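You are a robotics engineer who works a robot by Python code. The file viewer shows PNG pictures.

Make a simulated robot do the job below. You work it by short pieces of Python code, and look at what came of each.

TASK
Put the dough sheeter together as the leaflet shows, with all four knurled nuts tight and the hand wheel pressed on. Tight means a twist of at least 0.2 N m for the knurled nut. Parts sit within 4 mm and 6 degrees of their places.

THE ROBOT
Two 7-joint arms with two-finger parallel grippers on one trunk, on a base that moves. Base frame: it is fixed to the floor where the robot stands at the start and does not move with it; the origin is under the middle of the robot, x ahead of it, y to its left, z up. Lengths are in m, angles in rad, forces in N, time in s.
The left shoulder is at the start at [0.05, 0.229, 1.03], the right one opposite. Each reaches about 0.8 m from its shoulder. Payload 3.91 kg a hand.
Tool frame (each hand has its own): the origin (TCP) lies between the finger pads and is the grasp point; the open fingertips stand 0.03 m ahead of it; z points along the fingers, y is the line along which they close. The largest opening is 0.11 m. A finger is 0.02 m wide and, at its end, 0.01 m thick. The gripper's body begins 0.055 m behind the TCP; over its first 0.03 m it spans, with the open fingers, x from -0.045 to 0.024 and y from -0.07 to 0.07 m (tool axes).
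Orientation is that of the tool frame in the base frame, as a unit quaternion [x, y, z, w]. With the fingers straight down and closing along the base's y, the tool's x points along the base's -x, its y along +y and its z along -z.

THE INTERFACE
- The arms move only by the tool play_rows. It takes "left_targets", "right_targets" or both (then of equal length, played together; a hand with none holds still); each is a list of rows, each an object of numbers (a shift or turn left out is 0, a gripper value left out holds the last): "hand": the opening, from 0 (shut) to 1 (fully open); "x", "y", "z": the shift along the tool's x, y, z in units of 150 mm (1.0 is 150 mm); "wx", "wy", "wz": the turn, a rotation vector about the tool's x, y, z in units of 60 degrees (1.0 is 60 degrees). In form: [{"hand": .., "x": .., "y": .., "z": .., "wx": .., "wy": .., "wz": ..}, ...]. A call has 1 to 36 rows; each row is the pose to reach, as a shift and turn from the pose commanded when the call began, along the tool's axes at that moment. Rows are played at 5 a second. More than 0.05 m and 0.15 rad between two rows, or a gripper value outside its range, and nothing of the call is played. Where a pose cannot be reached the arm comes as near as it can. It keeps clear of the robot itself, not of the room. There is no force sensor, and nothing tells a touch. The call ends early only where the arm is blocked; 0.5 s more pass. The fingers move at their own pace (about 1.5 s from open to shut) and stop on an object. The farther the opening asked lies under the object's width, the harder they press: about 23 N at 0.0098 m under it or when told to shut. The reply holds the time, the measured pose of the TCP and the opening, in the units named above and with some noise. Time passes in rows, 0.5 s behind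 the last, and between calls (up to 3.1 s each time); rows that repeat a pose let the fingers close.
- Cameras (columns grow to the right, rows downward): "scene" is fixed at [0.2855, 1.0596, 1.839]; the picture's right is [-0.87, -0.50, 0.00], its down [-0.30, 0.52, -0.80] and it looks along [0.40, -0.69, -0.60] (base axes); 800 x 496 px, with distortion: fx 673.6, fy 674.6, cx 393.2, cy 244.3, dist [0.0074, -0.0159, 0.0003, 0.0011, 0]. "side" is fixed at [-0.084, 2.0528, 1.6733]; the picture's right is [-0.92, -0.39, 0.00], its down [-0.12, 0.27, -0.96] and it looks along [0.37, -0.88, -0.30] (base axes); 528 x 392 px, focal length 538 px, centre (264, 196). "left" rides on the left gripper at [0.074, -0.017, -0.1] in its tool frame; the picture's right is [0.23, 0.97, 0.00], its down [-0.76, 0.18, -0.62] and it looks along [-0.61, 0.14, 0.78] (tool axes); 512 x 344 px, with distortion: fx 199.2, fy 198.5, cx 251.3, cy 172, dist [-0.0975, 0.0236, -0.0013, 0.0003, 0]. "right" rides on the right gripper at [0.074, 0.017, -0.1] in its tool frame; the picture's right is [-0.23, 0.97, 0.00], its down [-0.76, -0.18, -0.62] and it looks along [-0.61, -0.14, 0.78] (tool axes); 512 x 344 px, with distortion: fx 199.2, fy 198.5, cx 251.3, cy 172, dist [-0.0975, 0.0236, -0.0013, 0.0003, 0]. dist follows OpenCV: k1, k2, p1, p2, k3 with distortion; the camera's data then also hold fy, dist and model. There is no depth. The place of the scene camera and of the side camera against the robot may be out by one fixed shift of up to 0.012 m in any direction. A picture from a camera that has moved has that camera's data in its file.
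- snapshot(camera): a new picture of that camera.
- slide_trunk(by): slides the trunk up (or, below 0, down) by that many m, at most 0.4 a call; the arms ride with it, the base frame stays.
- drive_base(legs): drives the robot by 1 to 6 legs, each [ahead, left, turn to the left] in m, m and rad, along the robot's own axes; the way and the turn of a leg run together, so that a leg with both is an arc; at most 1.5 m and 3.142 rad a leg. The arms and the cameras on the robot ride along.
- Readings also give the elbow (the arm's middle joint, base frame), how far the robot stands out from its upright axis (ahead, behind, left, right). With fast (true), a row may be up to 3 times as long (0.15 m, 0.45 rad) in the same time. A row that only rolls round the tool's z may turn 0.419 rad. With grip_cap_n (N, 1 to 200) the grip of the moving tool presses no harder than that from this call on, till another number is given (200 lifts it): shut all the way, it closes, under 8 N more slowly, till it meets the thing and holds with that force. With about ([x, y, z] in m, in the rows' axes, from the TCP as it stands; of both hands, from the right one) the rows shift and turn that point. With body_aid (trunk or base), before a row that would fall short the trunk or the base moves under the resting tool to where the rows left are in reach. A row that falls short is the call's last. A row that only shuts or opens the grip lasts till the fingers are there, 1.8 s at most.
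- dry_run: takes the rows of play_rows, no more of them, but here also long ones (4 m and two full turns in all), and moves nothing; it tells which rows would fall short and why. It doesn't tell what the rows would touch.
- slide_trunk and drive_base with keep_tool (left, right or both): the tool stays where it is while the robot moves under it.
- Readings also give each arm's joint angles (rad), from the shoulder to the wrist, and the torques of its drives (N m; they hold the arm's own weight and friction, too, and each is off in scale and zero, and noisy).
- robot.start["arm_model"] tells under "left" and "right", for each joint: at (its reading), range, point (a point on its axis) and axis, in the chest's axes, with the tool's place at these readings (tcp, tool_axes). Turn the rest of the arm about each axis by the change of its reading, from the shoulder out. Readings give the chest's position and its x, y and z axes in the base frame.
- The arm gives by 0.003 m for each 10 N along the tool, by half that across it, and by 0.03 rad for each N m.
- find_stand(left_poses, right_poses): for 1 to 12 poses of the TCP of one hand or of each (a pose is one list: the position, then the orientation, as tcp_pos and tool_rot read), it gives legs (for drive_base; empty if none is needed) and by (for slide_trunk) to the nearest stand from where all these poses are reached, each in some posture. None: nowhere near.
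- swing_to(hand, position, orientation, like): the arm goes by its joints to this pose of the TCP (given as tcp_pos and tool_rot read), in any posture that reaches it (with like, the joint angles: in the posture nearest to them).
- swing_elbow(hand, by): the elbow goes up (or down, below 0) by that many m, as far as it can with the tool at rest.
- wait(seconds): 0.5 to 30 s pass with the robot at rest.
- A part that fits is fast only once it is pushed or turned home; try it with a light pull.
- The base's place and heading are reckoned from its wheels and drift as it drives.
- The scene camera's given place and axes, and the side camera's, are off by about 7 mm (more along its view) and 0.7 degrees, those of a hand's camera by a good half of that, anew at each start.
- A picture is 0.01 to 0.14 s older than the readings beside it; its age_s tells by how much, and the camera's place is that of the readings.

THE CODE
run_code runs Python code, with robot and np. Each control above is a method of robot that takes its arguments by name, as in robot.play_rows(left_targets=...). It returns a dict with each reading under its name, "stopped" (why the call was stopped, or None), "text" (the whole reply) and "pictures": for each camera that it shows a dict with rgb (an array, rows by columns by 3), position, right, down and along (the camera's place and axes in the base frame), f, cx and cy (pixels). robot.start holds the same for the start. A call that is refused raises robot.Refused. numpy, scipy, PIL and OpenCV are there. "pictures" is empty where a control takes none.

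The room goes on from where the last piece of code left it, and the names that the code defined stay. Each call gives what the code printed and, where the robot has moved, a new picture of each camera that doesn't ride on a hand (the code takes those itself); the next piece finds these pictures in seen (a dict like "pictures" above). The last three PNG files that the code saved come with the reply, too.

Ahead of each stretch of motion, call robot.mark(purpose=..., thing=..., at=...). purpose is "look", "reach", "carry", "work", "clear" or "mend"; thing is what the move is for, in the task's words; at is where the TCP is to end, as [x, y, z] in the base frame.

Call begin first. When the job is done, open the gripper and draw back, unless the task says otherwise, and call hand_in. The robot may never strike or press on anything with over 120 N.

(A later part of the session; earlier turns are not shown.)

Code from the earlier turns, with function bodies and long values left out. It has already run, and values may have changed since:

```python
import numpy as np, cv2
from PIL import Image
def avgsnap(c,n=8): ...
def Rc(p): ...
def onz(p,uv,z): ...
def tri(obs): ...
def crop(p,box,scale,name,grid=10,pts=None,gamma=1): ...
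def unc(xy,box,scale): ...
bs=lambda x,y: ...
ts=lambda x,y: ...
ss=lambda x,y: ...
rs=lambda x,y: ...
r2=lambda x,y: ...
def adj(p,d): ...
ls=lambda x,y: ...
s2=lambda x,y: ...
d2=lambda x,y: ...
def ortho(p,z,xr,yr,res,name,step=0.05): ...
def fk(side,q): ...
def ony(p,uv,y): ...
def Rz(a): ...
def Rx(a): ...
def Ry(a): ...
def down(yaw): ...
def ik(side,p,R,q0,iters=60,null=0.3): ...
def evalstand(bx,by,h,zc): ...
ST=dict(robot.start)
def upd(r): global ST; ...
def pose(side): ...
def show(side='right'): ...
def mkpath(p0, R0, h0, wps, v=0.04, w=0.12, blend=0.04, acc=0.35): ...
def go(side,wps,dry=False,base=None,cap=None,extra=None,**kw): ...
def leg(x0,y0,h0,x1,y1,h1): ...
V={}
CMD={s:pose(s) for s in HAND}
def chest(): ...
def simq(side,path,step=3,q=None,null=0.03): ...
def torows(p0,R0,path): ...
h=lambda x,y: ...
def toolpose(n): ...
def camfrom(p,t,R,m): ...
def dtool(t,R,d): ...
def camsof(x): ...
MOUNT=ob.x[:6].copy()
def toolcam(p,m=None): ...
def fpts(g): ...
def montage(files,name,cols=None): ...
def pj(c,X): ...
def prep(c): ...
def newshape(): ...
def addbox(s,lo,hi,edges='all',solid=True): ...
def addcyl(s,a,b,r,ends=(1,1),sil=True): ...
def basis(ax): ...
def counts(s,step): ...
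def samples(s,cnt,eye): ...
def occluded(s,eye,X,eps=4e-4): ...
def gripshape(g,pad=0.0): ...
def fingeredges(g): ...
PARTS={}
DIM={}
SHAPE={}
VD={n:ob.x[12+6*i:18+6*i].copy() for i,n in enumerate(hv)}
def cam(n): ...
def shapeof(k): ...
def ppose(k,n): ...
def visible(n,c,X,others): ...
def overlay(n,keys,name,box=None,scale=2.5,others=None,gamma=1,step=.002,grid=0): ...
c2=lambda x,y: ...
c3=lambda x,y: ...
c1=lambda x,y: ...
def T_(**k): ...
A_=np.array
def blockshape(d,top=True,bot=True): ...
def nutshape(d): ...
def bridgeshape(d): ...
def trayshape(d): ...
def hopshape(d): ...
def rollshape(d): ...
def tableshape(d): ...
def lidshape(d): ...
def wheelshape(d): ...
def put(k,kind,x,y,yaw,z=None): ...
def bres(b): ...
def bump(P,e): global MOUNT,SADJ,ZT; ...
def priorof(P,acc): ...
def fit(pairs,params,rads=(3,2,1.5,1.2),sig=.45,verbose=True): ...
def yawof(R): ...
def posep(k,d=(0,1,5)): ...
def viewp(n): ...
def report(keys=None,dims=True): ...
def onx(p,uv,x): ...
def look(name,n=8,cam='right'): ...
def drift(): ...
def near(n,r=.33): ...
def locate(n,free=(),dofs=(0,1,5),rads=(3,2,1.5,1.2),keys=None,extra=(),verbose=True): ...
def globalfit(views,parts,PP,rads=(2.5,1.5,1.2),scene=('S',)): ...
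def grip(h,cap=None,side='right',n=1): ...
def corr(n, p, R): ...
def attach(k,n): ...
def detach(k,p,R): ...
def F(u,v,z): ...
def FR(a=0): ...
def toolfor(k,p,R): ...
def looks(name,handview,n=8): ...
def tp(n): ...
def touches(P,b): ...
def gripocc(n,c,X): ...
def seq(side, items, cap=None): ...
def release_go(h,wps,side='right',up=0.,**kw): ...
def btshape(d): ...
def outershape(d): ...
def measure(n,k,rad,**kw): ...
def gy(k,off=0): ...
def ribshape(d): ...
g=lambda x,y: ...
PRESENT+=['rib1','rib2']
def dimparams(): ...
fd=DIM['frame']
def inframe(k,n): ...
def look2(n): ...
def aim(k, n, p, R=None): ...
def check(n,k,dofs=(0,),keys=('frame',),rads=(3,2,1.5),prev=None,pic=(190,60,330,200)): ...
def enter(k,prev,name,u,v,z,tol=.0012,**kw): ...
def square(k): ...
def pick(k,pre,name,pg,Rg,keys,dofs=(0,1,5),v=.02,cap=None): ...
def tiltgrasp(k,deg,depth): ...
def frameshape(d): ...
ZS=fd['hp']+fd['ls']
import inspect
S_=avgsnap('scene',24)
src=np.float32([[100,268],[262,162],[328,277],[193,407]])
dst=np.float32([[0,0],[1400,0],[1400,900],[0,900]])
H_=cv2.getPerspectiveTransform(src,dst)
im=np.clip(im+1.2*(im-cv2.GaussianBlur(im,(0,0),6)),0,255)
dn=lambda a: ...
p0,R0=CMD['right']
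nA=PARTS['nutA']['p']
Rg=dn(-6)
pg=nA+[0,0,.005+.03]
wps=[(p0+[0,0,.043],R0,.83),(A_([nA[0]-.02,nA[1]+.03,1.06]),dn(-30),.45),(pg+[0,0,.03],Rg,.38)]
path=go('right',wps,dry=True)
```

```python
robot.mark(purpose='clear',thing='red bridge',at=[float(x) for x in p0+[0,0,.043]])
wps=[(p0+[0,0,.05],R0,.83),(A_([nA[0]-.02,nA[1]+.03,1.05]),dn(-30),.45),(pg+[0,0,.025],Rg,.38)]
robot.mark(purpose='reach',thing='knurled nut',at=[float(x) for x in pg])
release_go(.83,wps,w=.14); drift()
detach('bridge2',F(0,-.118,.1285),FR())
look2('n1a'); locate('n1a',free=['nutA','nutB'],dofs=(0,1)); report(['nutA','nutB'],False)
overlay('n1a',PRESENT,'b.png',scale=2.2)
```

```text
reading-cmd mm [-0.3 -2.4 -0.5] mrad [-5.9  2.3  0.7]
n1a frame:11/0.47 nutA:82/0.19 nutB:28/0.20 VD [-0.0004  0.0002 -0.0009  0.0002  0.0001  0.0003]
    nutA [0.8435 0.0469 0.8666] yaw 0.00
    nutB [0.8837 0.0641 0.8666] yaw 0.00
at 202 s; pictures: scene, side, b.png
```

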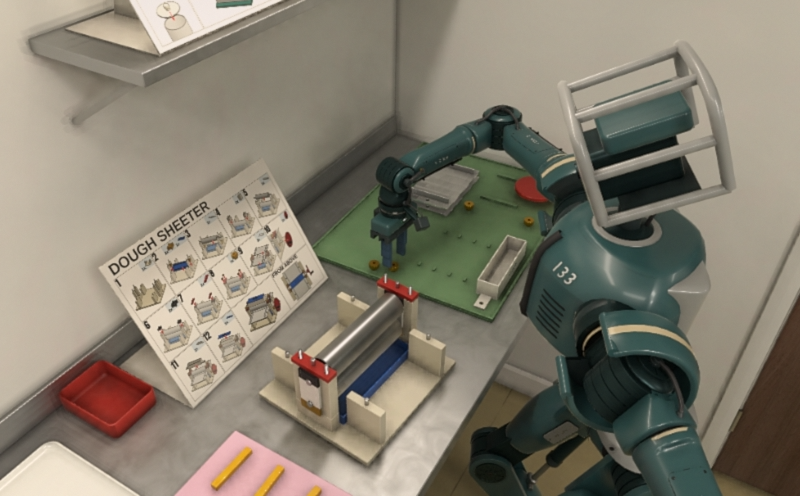

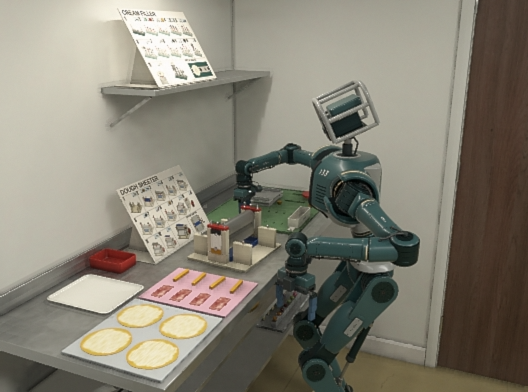

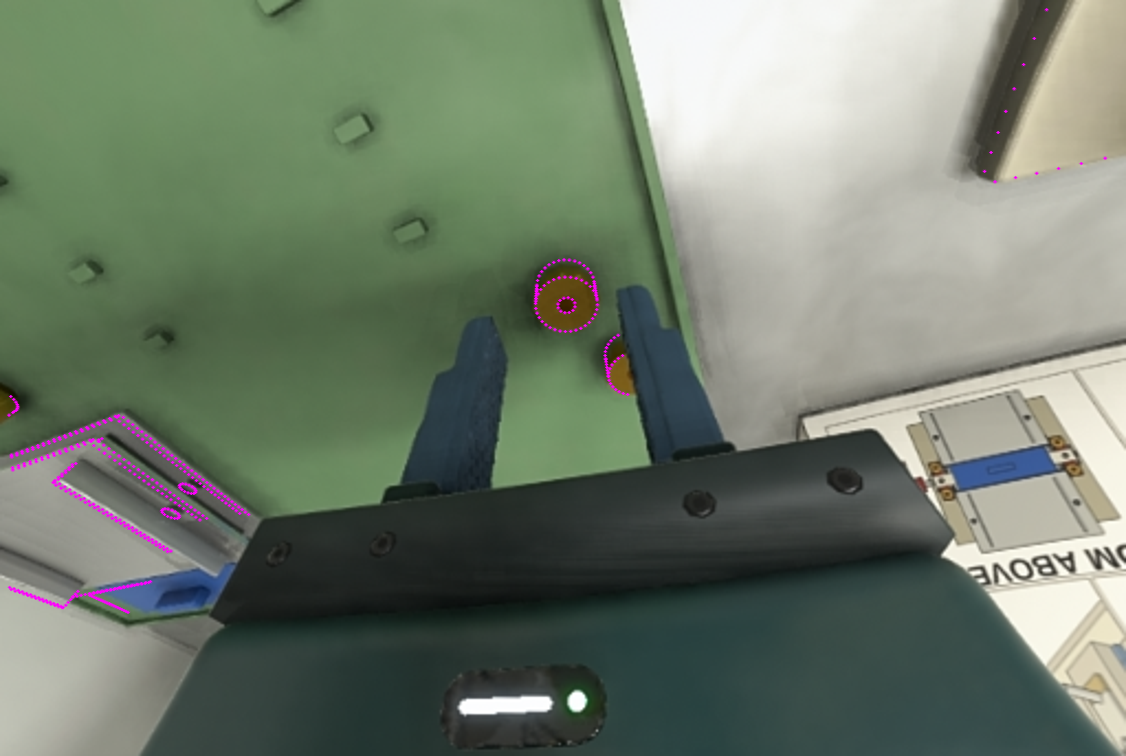

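```python
crop(V['n1a'],(405,165,512,265),10,'c.png',grid=0)
pg=PARTS['nutA']['p']+[0,0,.035]
robot.mark(purpose='reach',thing='knurled nut',at=[float(x) for x in pg])
pick('nutA','n1a','n1b',pg,Rg,['nutA','nutB'],dofs=(0,1),v=.012)
overlay('n1b',PRESENT,'b.png',(200,90,320,200),9,gamma=.8)
```

```text
reading-cmd mm [-0.1 -0.7 -1.7] mrad [-1.6  4.2  1. ]
gap 0.0226
n1b nutA:52/0.18 VD [-0.0001  0.     -0.0009 -0.0001  0.0001  0.    ]
    nutA [0.8448 0.0465 0.8666] yaw 0.00
nutA in tool [-0.0011 -0.0002  0.0351] [ 0.1649  3.1373 -0.0004]
at 204 s; pictures: scene, side, c.png, b.png
```

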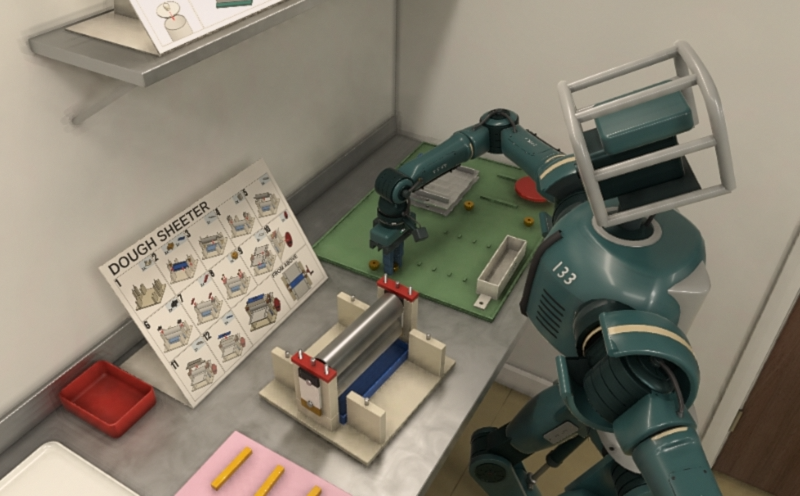

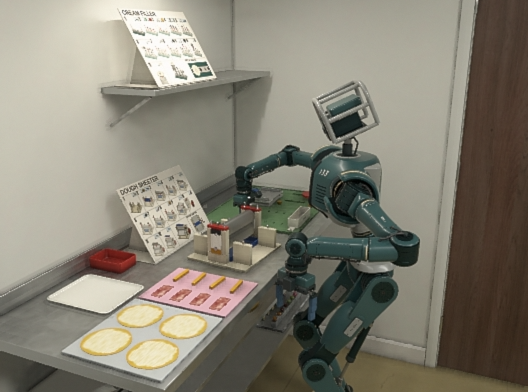

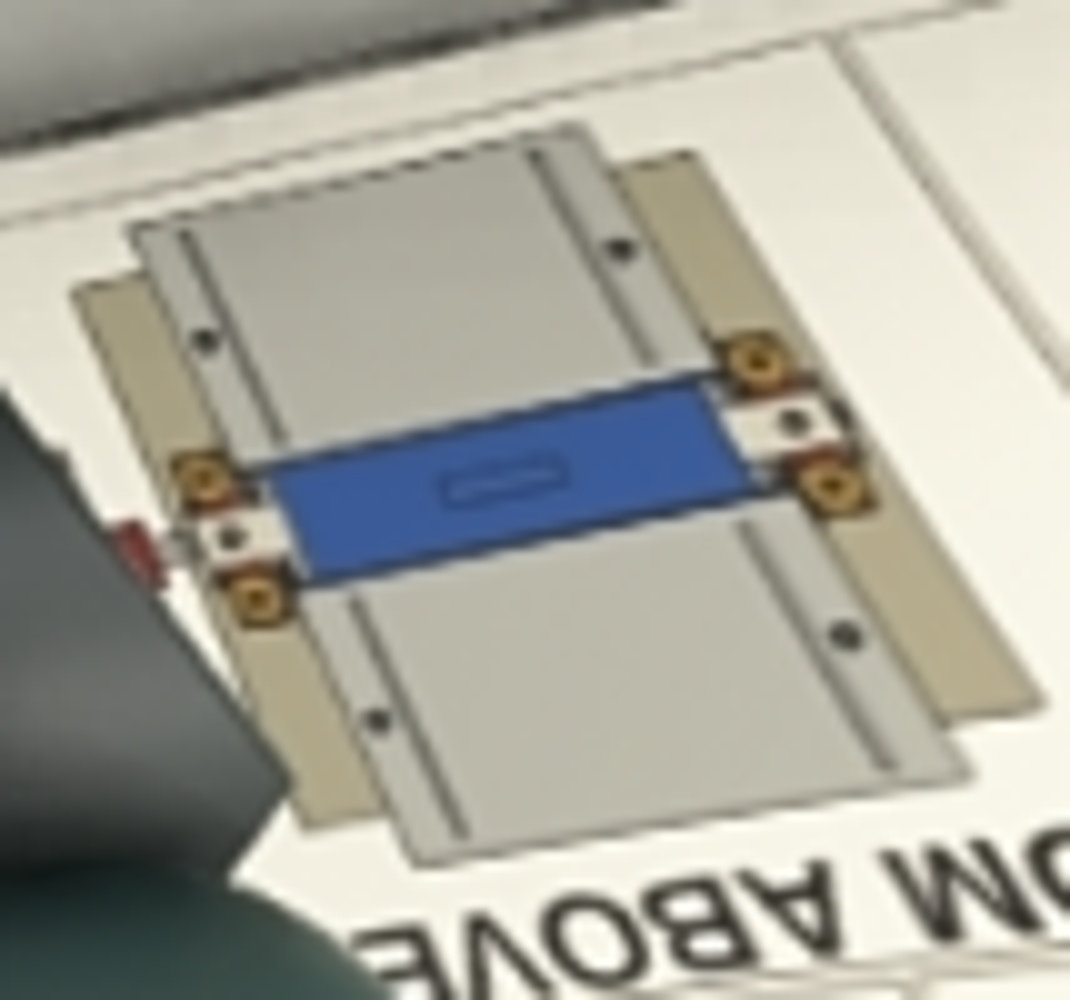

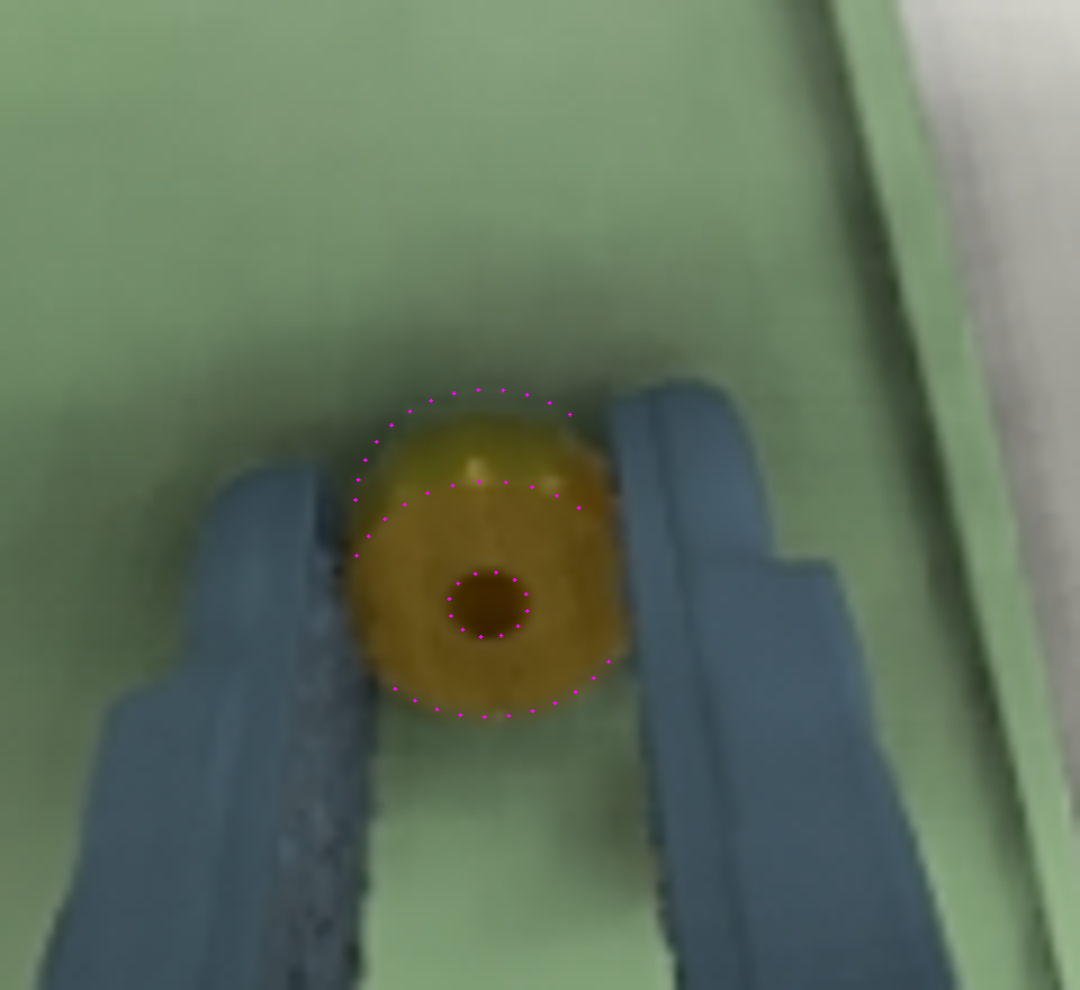

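```python
def nutshape(d):
    s=newshape(); addcyl(s,(0,0,d['z0']),(0,0,d['H']),d['r']); s['circ'].append((A_([0,0,d['H']]),A_([0,0,1.]),d['rh'])); return s
SHAPE['nut']=nutshape; DIM['nut']['z0']=.004
vs=[('g1b','nutC'),('bt1','nutB'),('g1b','nutD'),('bt1','nutA'),('b1b','nutC'),('k1b','nutA')]
fs=[]
for i,(n,k) in enumerate(vs):
    c=cam(n); u=pj(c,(PARTS[k]['p']+[0,0,.008])[None])[0].astype(int)
    crop(c,(u[0]-32,u[1]-32,u[0]+32,u[1]+32),6,'/tmp/c/m%d.bmp'%i,grid=0,gamma=.55); fs.append('/tmp/c/m%d.bmp'%i)
montage(fs,'a.png',3)
p0,R0=CMD['right']; Rn=dn(80)
pn=F(.028,-.118,ZS+.005)-Rn@PARTS['nutA@']['p']
wps=[(p0+[0,0,.05],R0,0),(A_([pn[0]+.035,pn[1]-.09,pn[2]+.02]),dn(45),0),(pn+[0,0,.018],Rn,0),(pn,Rn,0,.4)]
path=go('right',wps,dry=True,w=.14); simq('right',path,3)
```

```text
16 rows: every row is in reach
[0.844 0.047 0.91 ] e 0.0000 [ 1.43  1.19 -1.54  1.99 -1.66  1.5  -1.79] elb [ 0.73 -0.23  1.12]
[0.833 0.065 0.979] e 0.0000 [ 1.58  1.14 -1.49  2.01 -1.53  1.65 -1.91] elb [ 0.74 -0.22  1.14]
[0.808 0.11  1.043] e 0.0000 [ 1.74  0.99 -1.47  2.   -1.38  1.75 -2.16] elb [ 0.76 -0.18  1.17]
[0.784 0.159 1.084] e 0.0000 [ 1.86  0.82 -1.48  1.94 -1.27  1.78 -2.45] elb [ 0.78 -0.13  1.21]
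[0.758 0.224 1.082] e 0.0000 [ 1.87  0.61 -1.51  1.86 -1.26  1.72 -2.75] elb [ 0.79 -0.07  1.22]
[0.756 0.231 1.067] e 0.0000 [ 1.86  0.59 -1.54  1.87 -1.28  1.68 -2.8 ] elb [ 0.79 -0.07  1.22]
at 204 s; pictures: scene, side, a.png
```

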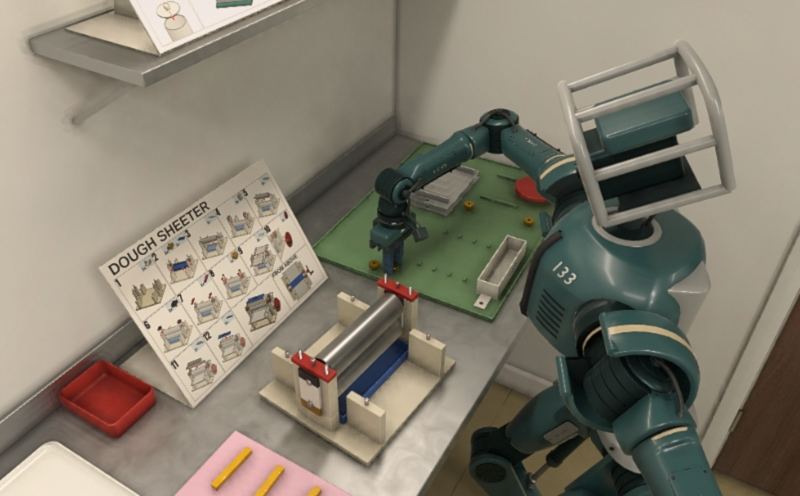

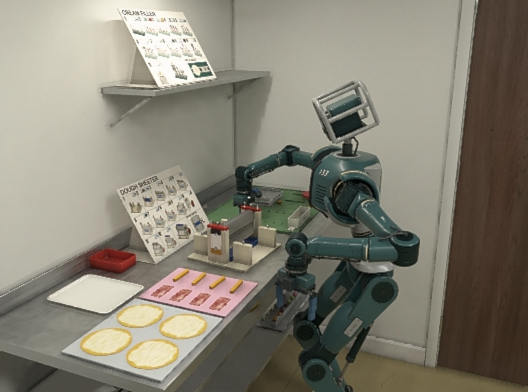

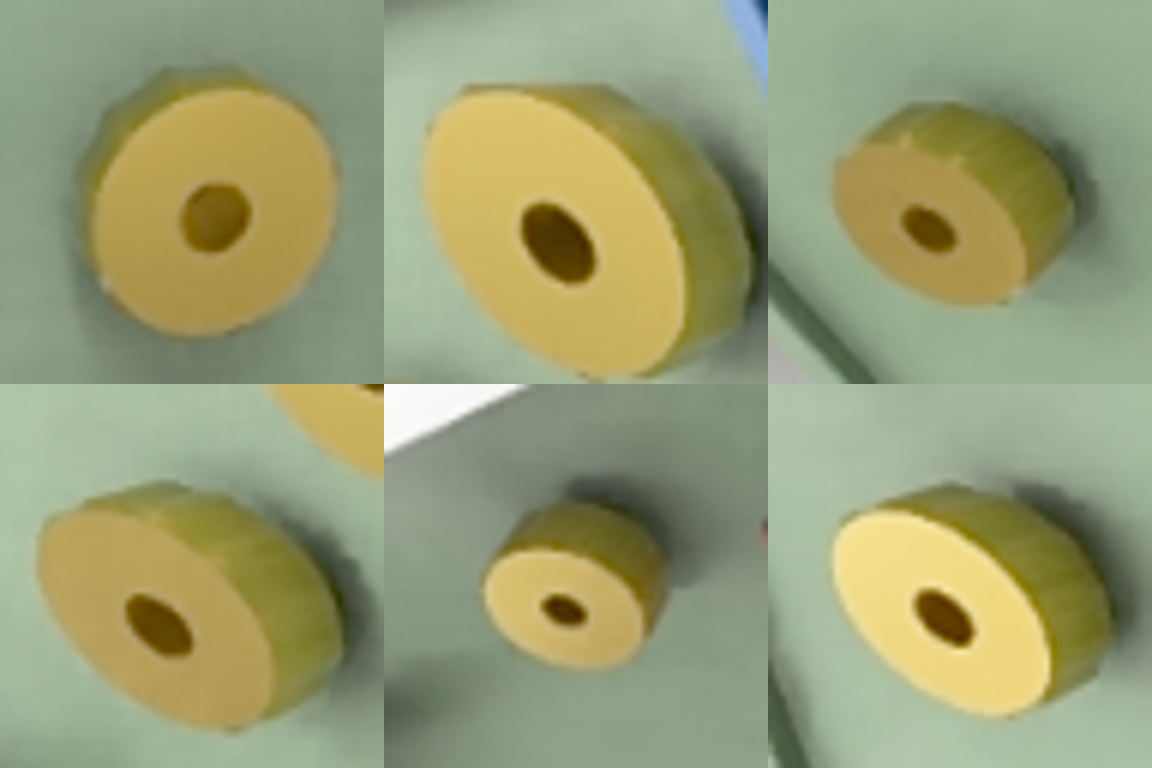

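```python
robot.mark(purpose='carry',thing='knurled nut',at=[float(x) for x in pn])
r=go('right',wps,w=.14); drift(); print(ST['right_joint angles'],ST['right_joint torques'],ST['right_finger_gap'])
FK=('frame','bridge1!','bridge2!')
e,Rb=check('n1c','nutA@',dofs=(0,),keys=FK,pic=(150,20,390,220)); print(PARTS['nutA@']['p'])
```

```text
reading-cmd mm [-1.  -0.7  1. ] mrad [ 2.8 -0.2  0.4]
[1.763, 0.583, -1.412, 1.878, -1.335, 1.768, -2.768] [14.12, -0.27, 3.95, -1.73, 0.05, 0.08, 0.3] 0.0221
n1c frame:369/0.37 bridge2!:165/0.59 nutA@:55/0.13 VD [-0.0005 -0.0015 -0.0005  0.0063 -0.0038  0.0014]
nutA@ in frame mm [  27.82 -119.31  159.42] yaw,pitch,roll deg [92.27 -0.16  0.38]
[-0.0011 -0.0002  0.0351]
at 208 s; pictures: scene, side, b.png
```

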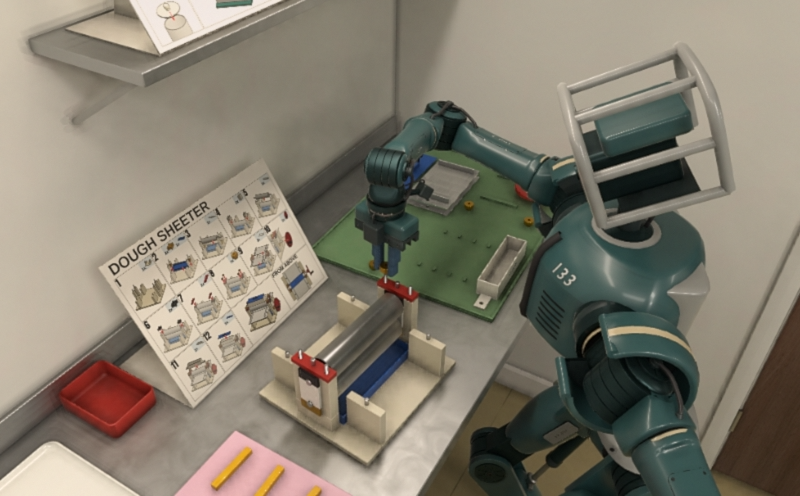

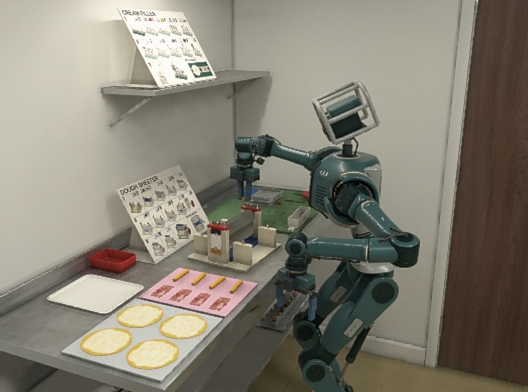

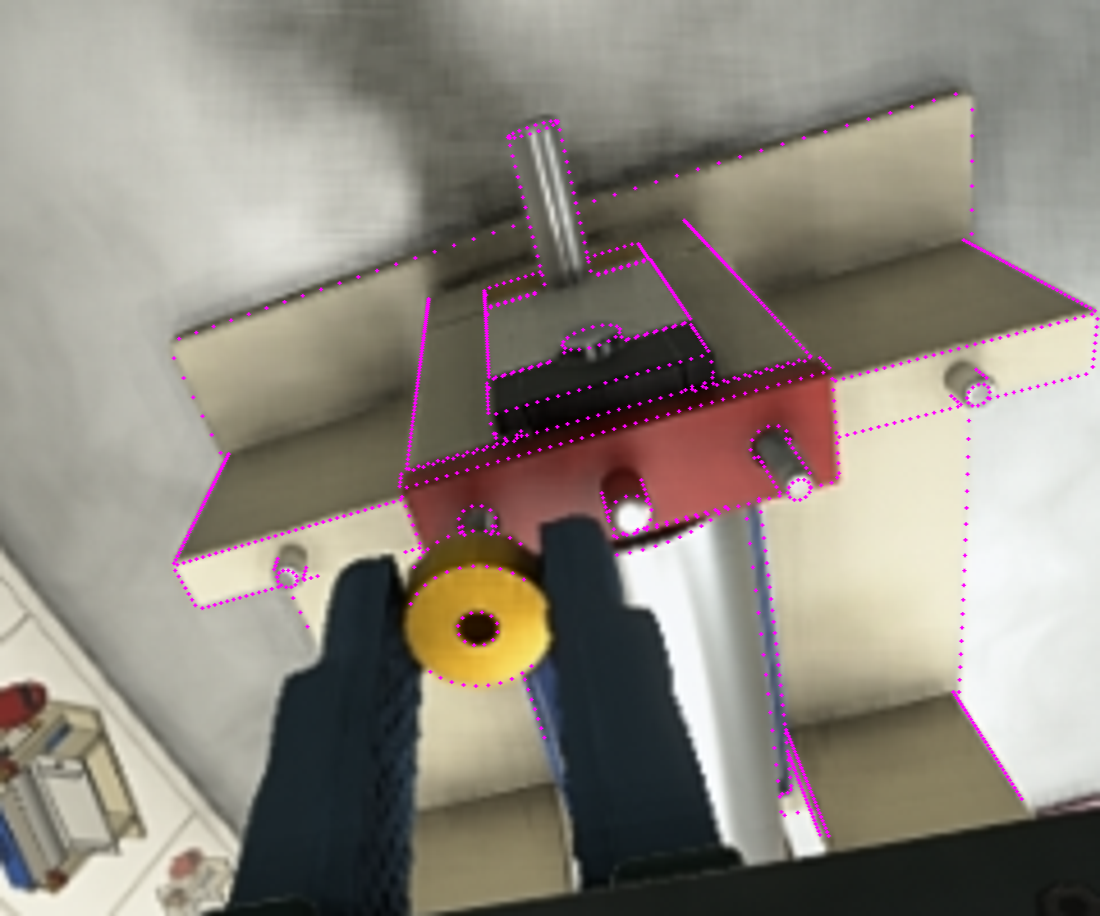

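```python
fit([('n1c','frame'),('n1c','nutA@')],viewp('n1c')+posep('nutA@',(0,)),(3,2,1.5,1.2)); inframe('nutA@','n1c')
fit([('n1c','bridge2!')],posep('bridge2!',(0,1,5)),(3,2,1.5)); inframe('bridge2!','n1c')
overlay('n1c',PRESENT,'b.png',(220,80,350,180),8.5,gamma=.9)
crop(V['n1c'],(220,80,350,180),8.5,'c.png',grid=0,gamma=.7)
```

```text
n1c frame:363/0.22 nutA@:55/0.13 VD [-0.     -0.0002 -0.0001 -0.0018 -0.002   0.0019]
nutA@ in frame mm [  28.05 -118.29  159.81] yaw,pitch,roll deg [92.3  -0.11 -0.09]
n1c bridge2!:162/0.24 VD [-0.     -0.0002 -0.0001 -0.0018 -0.002   0.0019]
bridge2! in frame mm [   0.15 -116.2   128.5 ] yaw,pitch,roll deg [ 0.24  0.   -0.  ]
at 208 s; pictures: b.png, c.png
```

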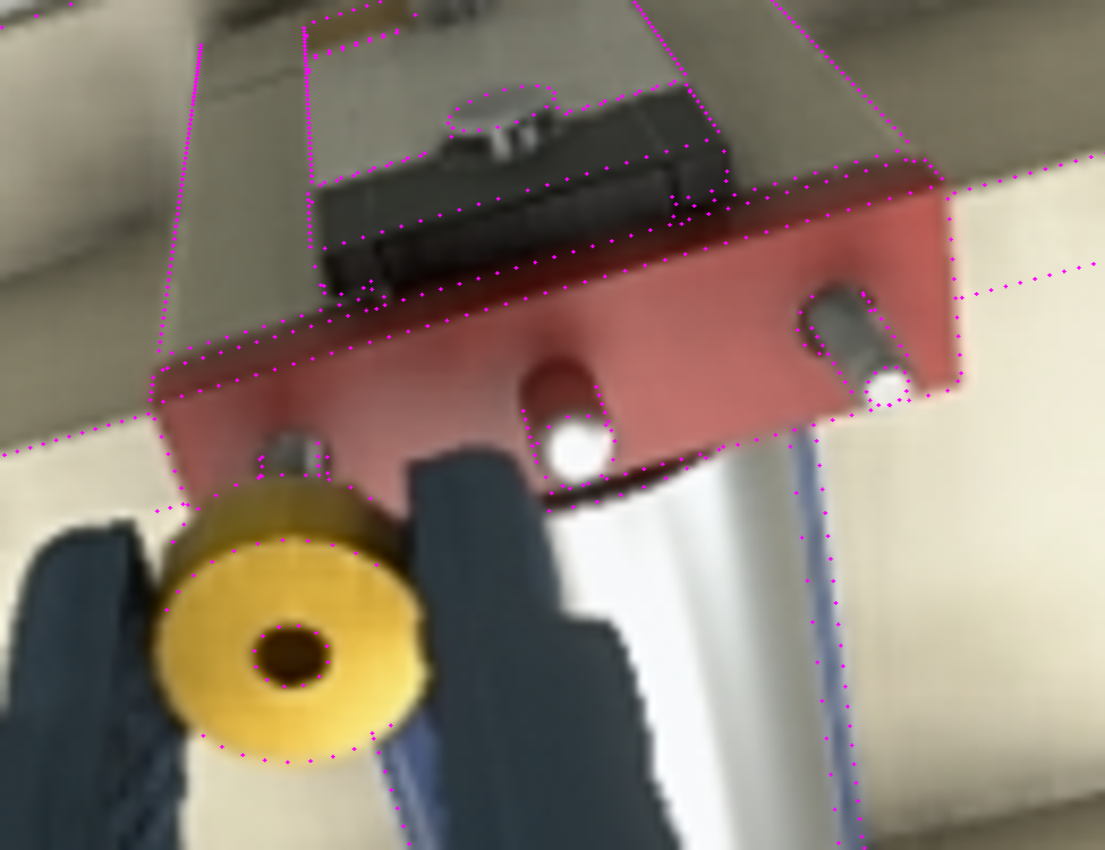

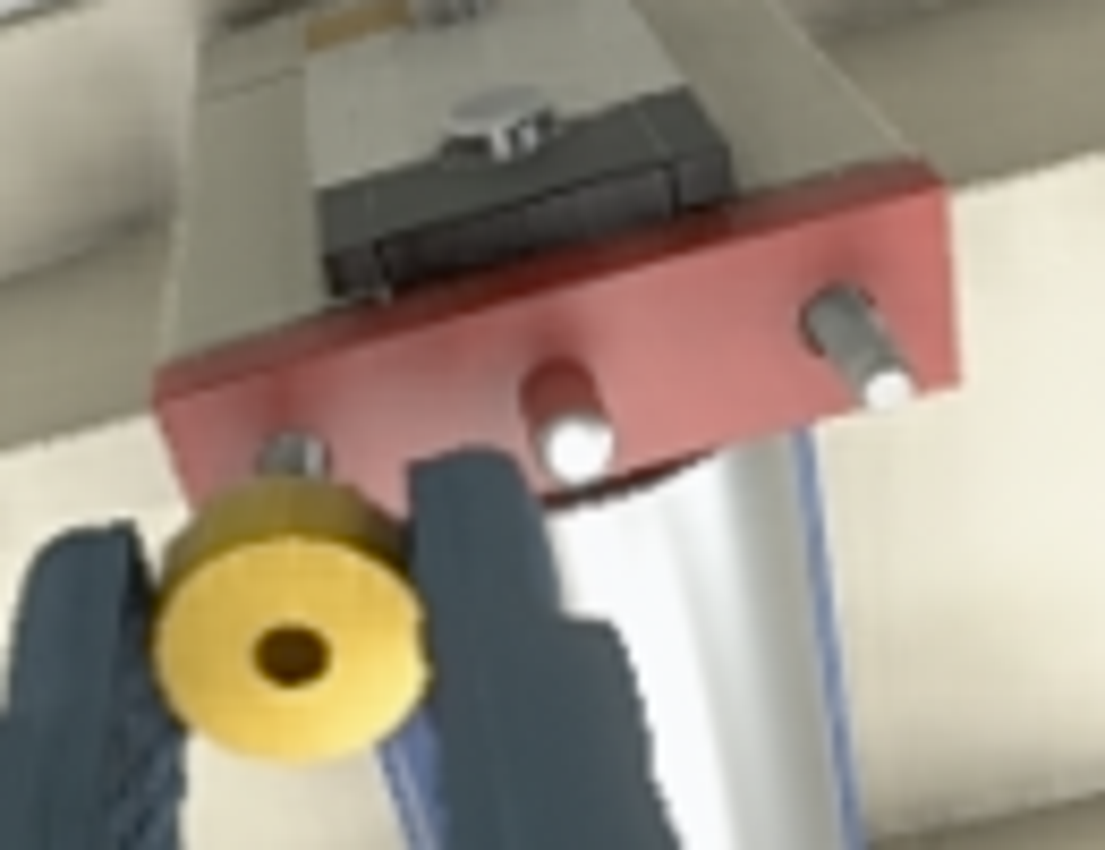

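```python
acc,sd=fit([('n1c','bridge2!')],posep('bridge2!',(0,1,2,5)),(2,1.5,1.2)); inframe('bridge2!','n1c'); print(sd)
print({k:round(float(v)*1000,2) for k,v in fd.items()}); print({k:round(float(v)*1000,2) for k,v in DIM['bridge'].items()})
print(MOUNT)
overlay('n1c',['frame'],'b.png',(140,20,400,220),5,gamma=.9,others=PRESENT)
```

```text
n1c bridge2!:157/0.22 VD [-0.     -0.0002 -0.0001 -0.0018 -0.002   0.0019]
bridge2! in frame mm [   0.18 -116.2   128.54] yaw,pitch,roll deg [ 0.28  0.   -0.  ]
[0.0001 0.0002 0.0005 0.004 ]
{'pa': 124.33, 'pb': 139.95, 'pt': 10.0, 'vp': 117.89, 'pv': 9.68, 'us': 27.89, 'pu': 11.81, 'hs': 36.5, 'hp': 126.2, 'ls': 28.72, 'rs': 2.87, 'w0': 50.54, 'w1': 121.29, 'vw': 91.85, 'wv': 7.58, 'hw': 76.2, 'up': 87.83, 'lp': 11.35, 'rp': 3.97, 'ut': 28.01, 'rt': 1.9, 'rq': 2.66}
{'a': 40.0, 'b': 10.99, 'H': 8.03, 'lp': 12.52, 'rp': 3.81, 'us': 28.0, 'rh': 3.63}
[ 0.004   0.0005  0.0005  0.0003 -0.0015  0.0057]
at 208 s; pictures: b.png
```

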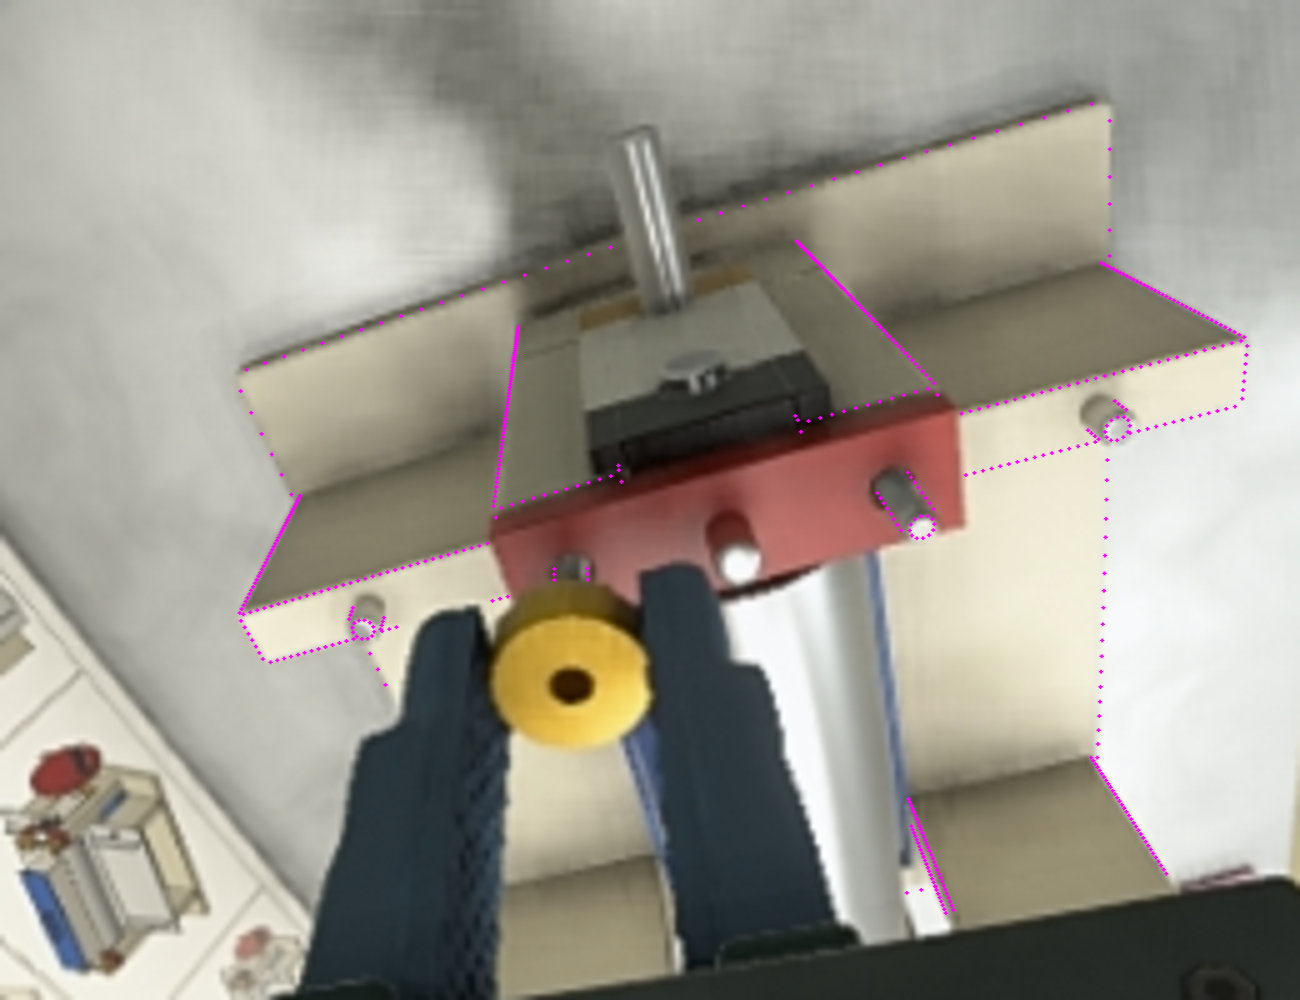

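```python
import copy
bak=(copy.deepcopy(DIM),copy.deepcopy(VD),MOUNT.copy(),copy.deepcopy(PARTS))
vs=['f1','b1c','b1d','b2c','wh1c','wh2c','k1c','k2c','g1c','g1d','g1f','g2c','g2d','g2e','n1c']
pairs=[(n,'frame') for n in vs]+[('n1c','bridge2!')]
dims=['pa','pb','vp','pv','hp','ls','rs','w0','w1','vw','wv','hw','up','lp','ut','rt','us','pu']
params=sum([viewp(n) for n in vs],[])+[('dim',('frame',),d) for d in dims]+posep('bridge2!',(0,1,2,3,5))
acc,sd=fit(pairs,params,(1.5,1.2))
print({d:(round(float(DIM['frame'][d])*1000,2),round(a*1000,2),round(s*1000,2)) for d,a,s in zip(dims,acc[6*len(vs):],sd[6*len(vs):])})
inframe('bridge2!','n1c'); inframe('nutA@','n1c'); print(sd[-5:])
```

```text
f1 frame:650/0.24 VD [ 0.0006 -0.0008  0.0007  0.0008 -0.003   0.0002]
b1c frame:589/0.23 VD [ 0.0023 -0.0008  0.0005 -0.0012 -0.0018  0.0013]
b1d frame:570/0.28 VD [ 0.0021 -0.0007  0.     -0.0022 -0.0014  0.0009]
b2c frame:857/0.20 VD [ 0.0023 -0.0007 -0.0002 -0.0028  0.0051  0.0043]
wh1c frame:545/0.22 VD [ 0.0019 -0.0004  0.0002 -0.0029  0.0015 -0.0014]
wh2c frame:714/0.19 VD [ 0.0017 -0.0008 -0.0005  0.0013  0.0017  0.0029]
k1c frame:413/0.25 VD [ 0.001  -0.0001 -0.0007  0.0017  0.0011 -0.0028]
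k2c frame:729/0.22 VD [ 0.0007 -0.0009 -0.0006  0.0002 -0.0003  0.0007]
g1c frame:408/0.17 VD [ 0.0011  0.0003 -0.0013  0.0005 -0.0035  0.0034]
g1d frame:374/0.19 VD [ 0.0002  0.     -0.0011  0.0015 -0.0032  0.0037]
g1f frame:457/0.17 VD [-0.0002 -0.0003 -0.0013 -0.0004 -0.0015  0.0016]
g2c frame:455/0.16 VD [ 0.0003  0.0003 -0.0006 -0.0017  0.0022 -0.0026]
g2d frame:443/0.19 VD [ 0.0003  0.0004 -0.0005 -0.0015  0.001  -0.0025]
g2e frame:480/0.21 VD [ 0.0005  0.0007  0.0008 -0.0027  0.0008 -0.0026]
n1c frame:361/0.20 bridge2!:163/0.18 VD [-0.0002 -0.001  -0.0001 -0.0011 -0.0021  0.0017]
{'pa': (124.32, np.float64(-0.01), np.float64(0.2)), 'pb': (140.19, np.float64(0.24), np.float64(0.24)), 'vp': (118.3, np.float64(0.41), np.float64(0.2)), 'pv': (9.68, np.float64(0.0), np.float64(0.04)), 'hp': (125.65, np.float64(-0.56), np.float64(0.25)), 'ls': (28.97, np.float64(0.25), np.float64(0.15)), 'rs': (2.81, np.float64(-0.06), np.float64(0.04)), 'w0': (50.74, np.float64(0.2), np.float64(0.09)), 'w1': (121.78, np.float64(0.49), np.float64(0.2)), 'vw': (92.19, np.float64(0.35), np.float64(0.16)), 'wv': (7.58, np.float64(-0.0), np.float64(0.03)), 'hw': (75.43, np.float64(-0.77), np.float64(0.2)), 'up': (88.16, np.float64(0.33), np.float64(0.16)), 'lp': (11.54, np.float64(0.19), np.float64(0.15)), 'ut': (28.13, np.float64(0.12), np.float64(0.07)), 'rt': (1.89, np.float64(-0.01), np.float64(0.06)), 'us': (27.98, np.float64(0.09), np.float64(0.05)), 'pu': (11.84, np.float64(0.03), np.float64(0.03))}
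bridge2! in frame mm [   0.18 -117.4   128.81] yaw,pitch,roll deg [-0.09 -0.21 -2.1 ]
nutA@ in frame mm [  28.02 -119.03  159.86] yaw,pitch,roll deg [92.29 -0.11 -0.05]
[0.0002 0.0005 0.0007 0.0147 0.0041]
at 208 s; pictures: none, as the robot has not moved
```

```python
fd=DIM['frame']; ZS=fd['hp']+fd['ls']; VS=fd['vp']; US=fd['ut']
def tq(): print('q7 %.3f'%ST['right_joint angles'][6],'torques',ST['right_joint torques'],'gap',ST['right_finger_gap'])
robot.mark(purpose='carry',thing='knurled nut',at=[float(x) for x in F(US,-VS,ZS+.03)])
pa,Ra_=aim('nutA@','n1c',F(US,-VS+.0002,ZS+.002)); pb=pa-[0,0,.006]
go('right',[(pa,Ra_),(pb,Ra_)],v=.004,blend=.001); drift(); tq()
e,Rb=check('n1d','nutA@',dofs=(0,2),prev='n1c',pic=(200,70,350,190)); print(PARTS['nutA@']['p'])
```

```text
reading-cmd mm [-1.2 -1.3 -0.5] mrad [ 4.1 -1.8  0.4]
q7 -2.766 torques [14.27, -0.79, 3.95, -2.03, -0.09, 0.1, 0.28] gap 0.0221
n1d frame:353/0.18 nutA@:55/0.13 VD [ 0.0003 -0.0011 -0.0016 -0.0003 -0.0013  0.0009]
nutA@ in frame mm [  28.59 -118.37  149.51] yaw,pitch,roll deg [92.24 -0.06 -0.01]
[-0.0008 -0.0002  0.0347]
at 209 s; pictures: scene, side, b.png
```

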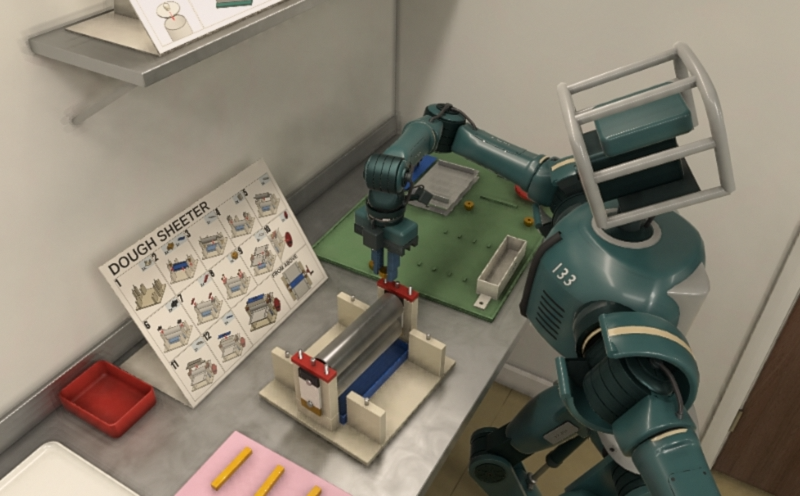

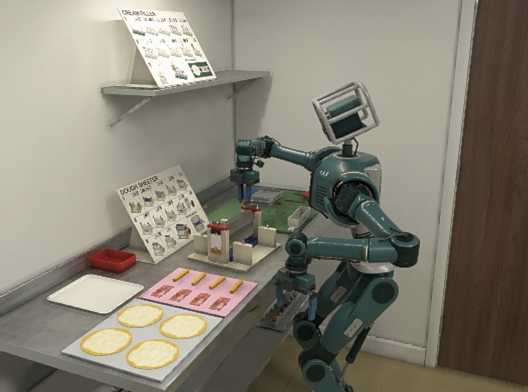

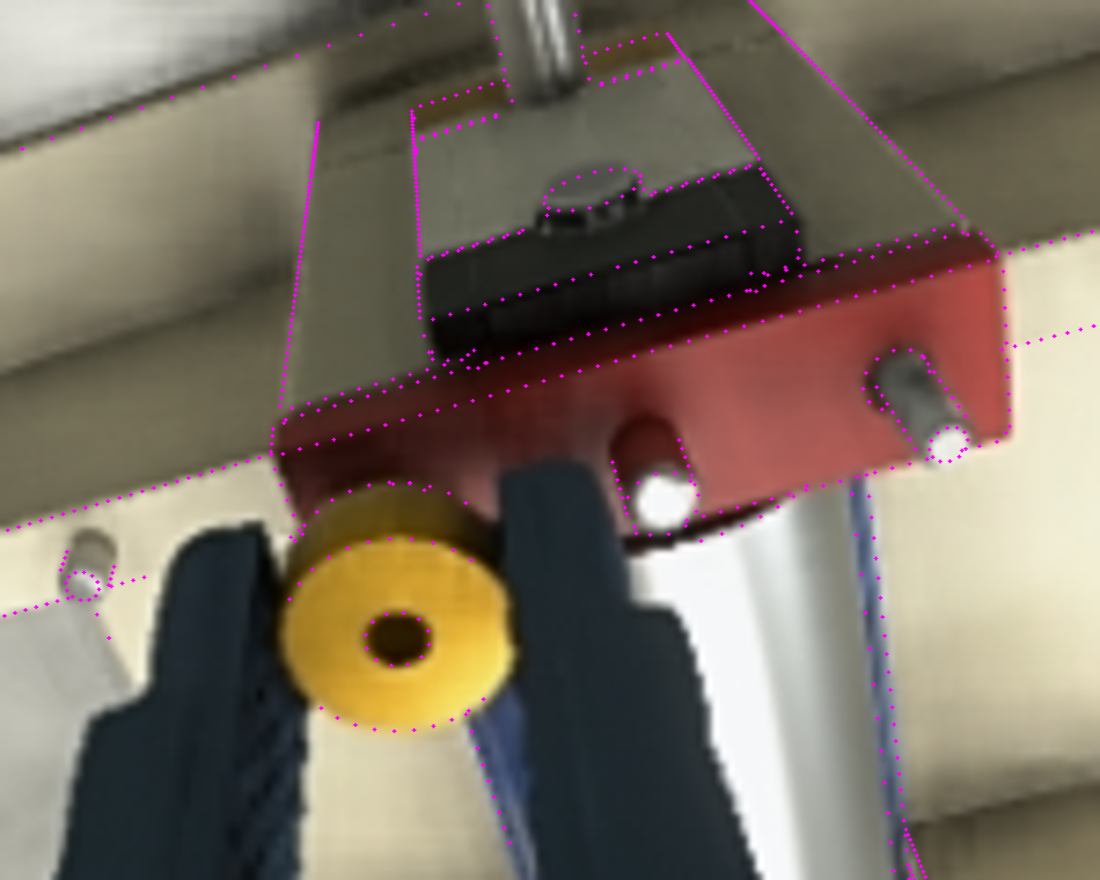

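```python
a=robot.snapshot(camera='right'); print(a.keys()); print(a.get('right_joint torques'),robot.snapshot(camera='right').get('right_joint torques'))
```

```text
dict_keys(['stopped', 'text', 'taken', 'pictures'])
None None
at 209 s; pictures: none, as the robot has not moved
```

```python
def wrench(t0,side='right'):
    # force of the surroundings on the tool, from the change of the drive torques (base axes)
    q=np.array(ST[side+'_joint angles']); p,R,pts,axs=fk(side,q); c,Rch=chest()
    J=np.array([np.r_[np.cross(axs[i],p-pts[i]),axs[i]] for i in range(7)])
    d=np.array(ST[side+'_joint torques'])-t0; W=1/A_([.5,.5,.3,.3,.08,.08,.05])
    A=np.vstack([J*W[:,None],np.diag([1/20,1/20,1/30,1/.3,1/.3,1/2.])]); w=-np.linalg.lstsq(A,np.r_[d*W,np.zeros(6)],rcond=None)[0]
    w=np.r_[Rch@w[:3],Rch@w[3:]]; print('wrench',np.round(w[:3],1),np.round(w[3:],2)); return w
T0=np.array(ST['right_joint torques']); prev='n1d'
robot.mark(purpose='work',thing='knurled nut',at=[float(x) for x in F(US,-VS,.175)])
for i in range(3):
    p,R=CMD['right']; go('right',[(p-[0,0,.0035],R)],v=.004); drift(); tq(); w=wrench(T0)
    n='n1e%d'%i; e,Rb=check(n,'nutA@',dofs=(0,2),prev=prev,pic=(200,70,350,190)); print(PARTS['nutA@']['p'])
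    lag=VD[n][2]-VD['n1d'][2]; prev=n; print('lag',lag)
    if lag>.0008 or w[2]>4 or PARTS['nutA@']['p'][2]<.0335: break
```

```text
reading-cmd mm [-1.  -0.8 -0.9] mrad [ 2.8 -0.2  0.4]
q7 -2.765 torques [14.15, -0.04, 3.79, -1.91, -0.02, 0.03, 0.3] gap 0.0221
wrench [0.  1.1 0.7] [-0.24 -0.08  0.02]
n1e0 frame:350/0.19 nutA@:55/0.12 VD [-0.0002 -0.0012 -0.0012 -0.0009 -0.0016  0.0014]
nutA@ in frame mm [  28.09 -118.57  146.31] yaw,pitch,roll deg [92.27 -0.08 -0.04]
[-0.0008 -0.0002  0.0347]
lag 0.000336264454086542
reading-cmd mm [-1.1 -0.7  0. ] mrad [ 4.1 -1.8  0.4]
q7 -2.763 torques [13.65, -0.93, 3.52, -1.92, 0.24, 0.35, 0.21] gap 0.0221
wrench [0.5 1.  0.7] [ 0.12 -0.17 -0.07]
n1e1 frame:349/0.17 nutA@:55/0.13 VD [-0.0004 -0.0011 -0.0006  0.0009 -0.003   0.0008]
nutA@ in frame mm [  27.9  -118.42  143.33] yaw,pitch,roll deg [92.24 -0.15  0.07]
[-0.0008 -0.0002  0.0348]
lag 0.0009309625381615438
at 211 s; pictures: scene, side, b.png
```

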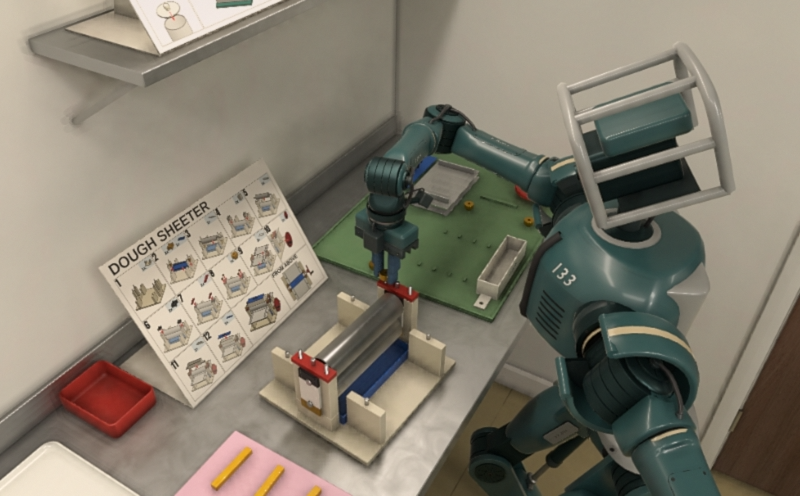

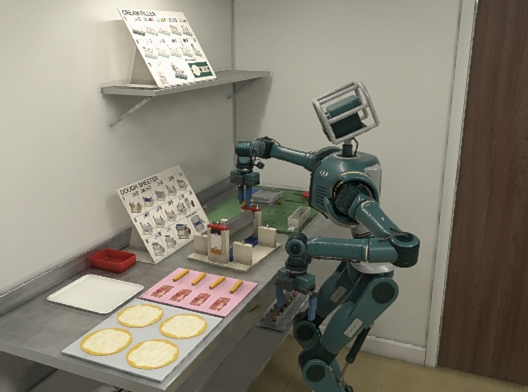

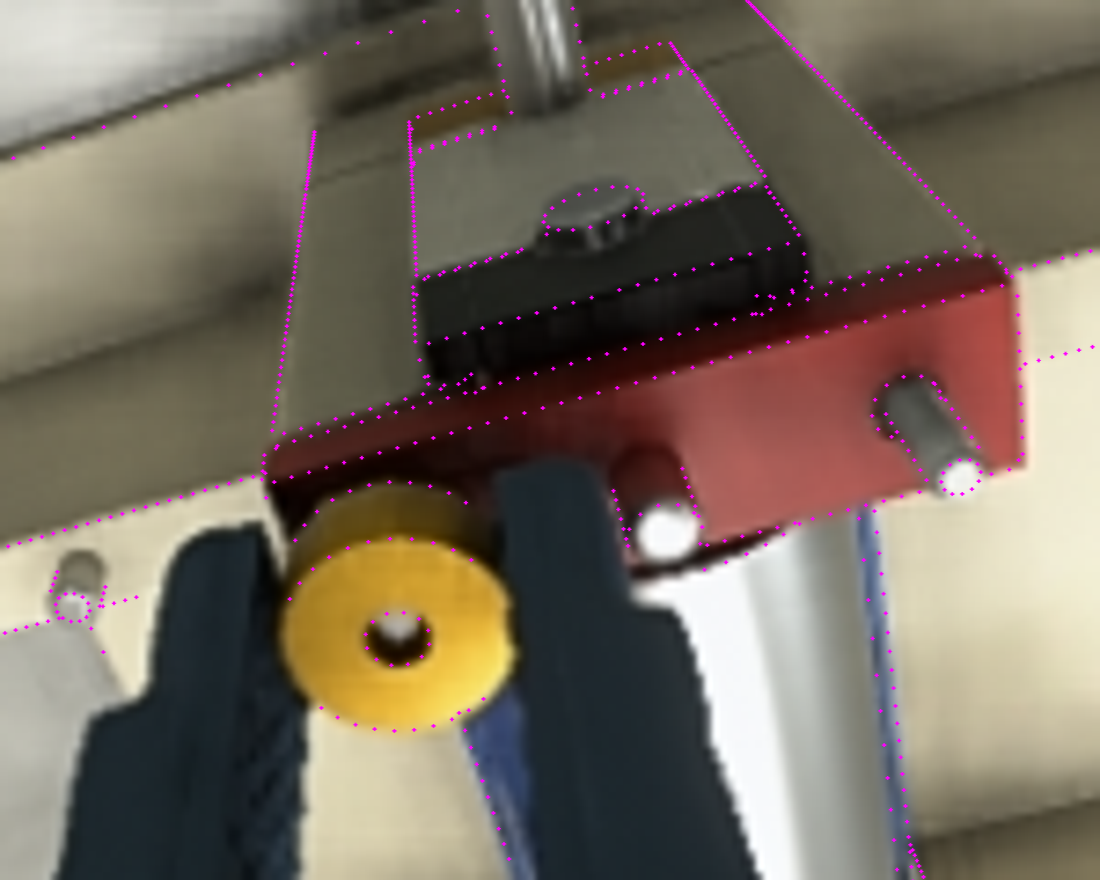

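```python
p,R=CMD['right']; go('right',[(p-[0,0,.003],R)],v=.004); drift(); tq(); w=wrench(T0)
e,Rb=check('n1f','nutA@',dofs=(0,2),prev=prev,pic=(200,70,350,190)); print(PARTS['nutA@']['p'])
```

```text
reading-cmd mm [-0.5 -0.4  1.7] mrad [ 4.1 -1.8  0.4]
q7 -2.763 torques [11.37, 0.52, 2.83, -0.38, 0.22, 0.46, 0.24] gap 0.0221
wrench [2.4 5.1 5.3] [-0.54  0.21 -0.04]
n1f frame:347/0.18 nutA@:55/0.15 VD [-0.0002 -0.0008  0.0009  0.0002 -0.0029  0.0009]
nutA@ in frame mm [  28.05 -118.04  141.89] yaw,pitch,roll deg [92.24 -0.15  0.03]
[-0.0008 -0.0002  0.0348]
at 212 s; pictures: scene, side, b.png
```

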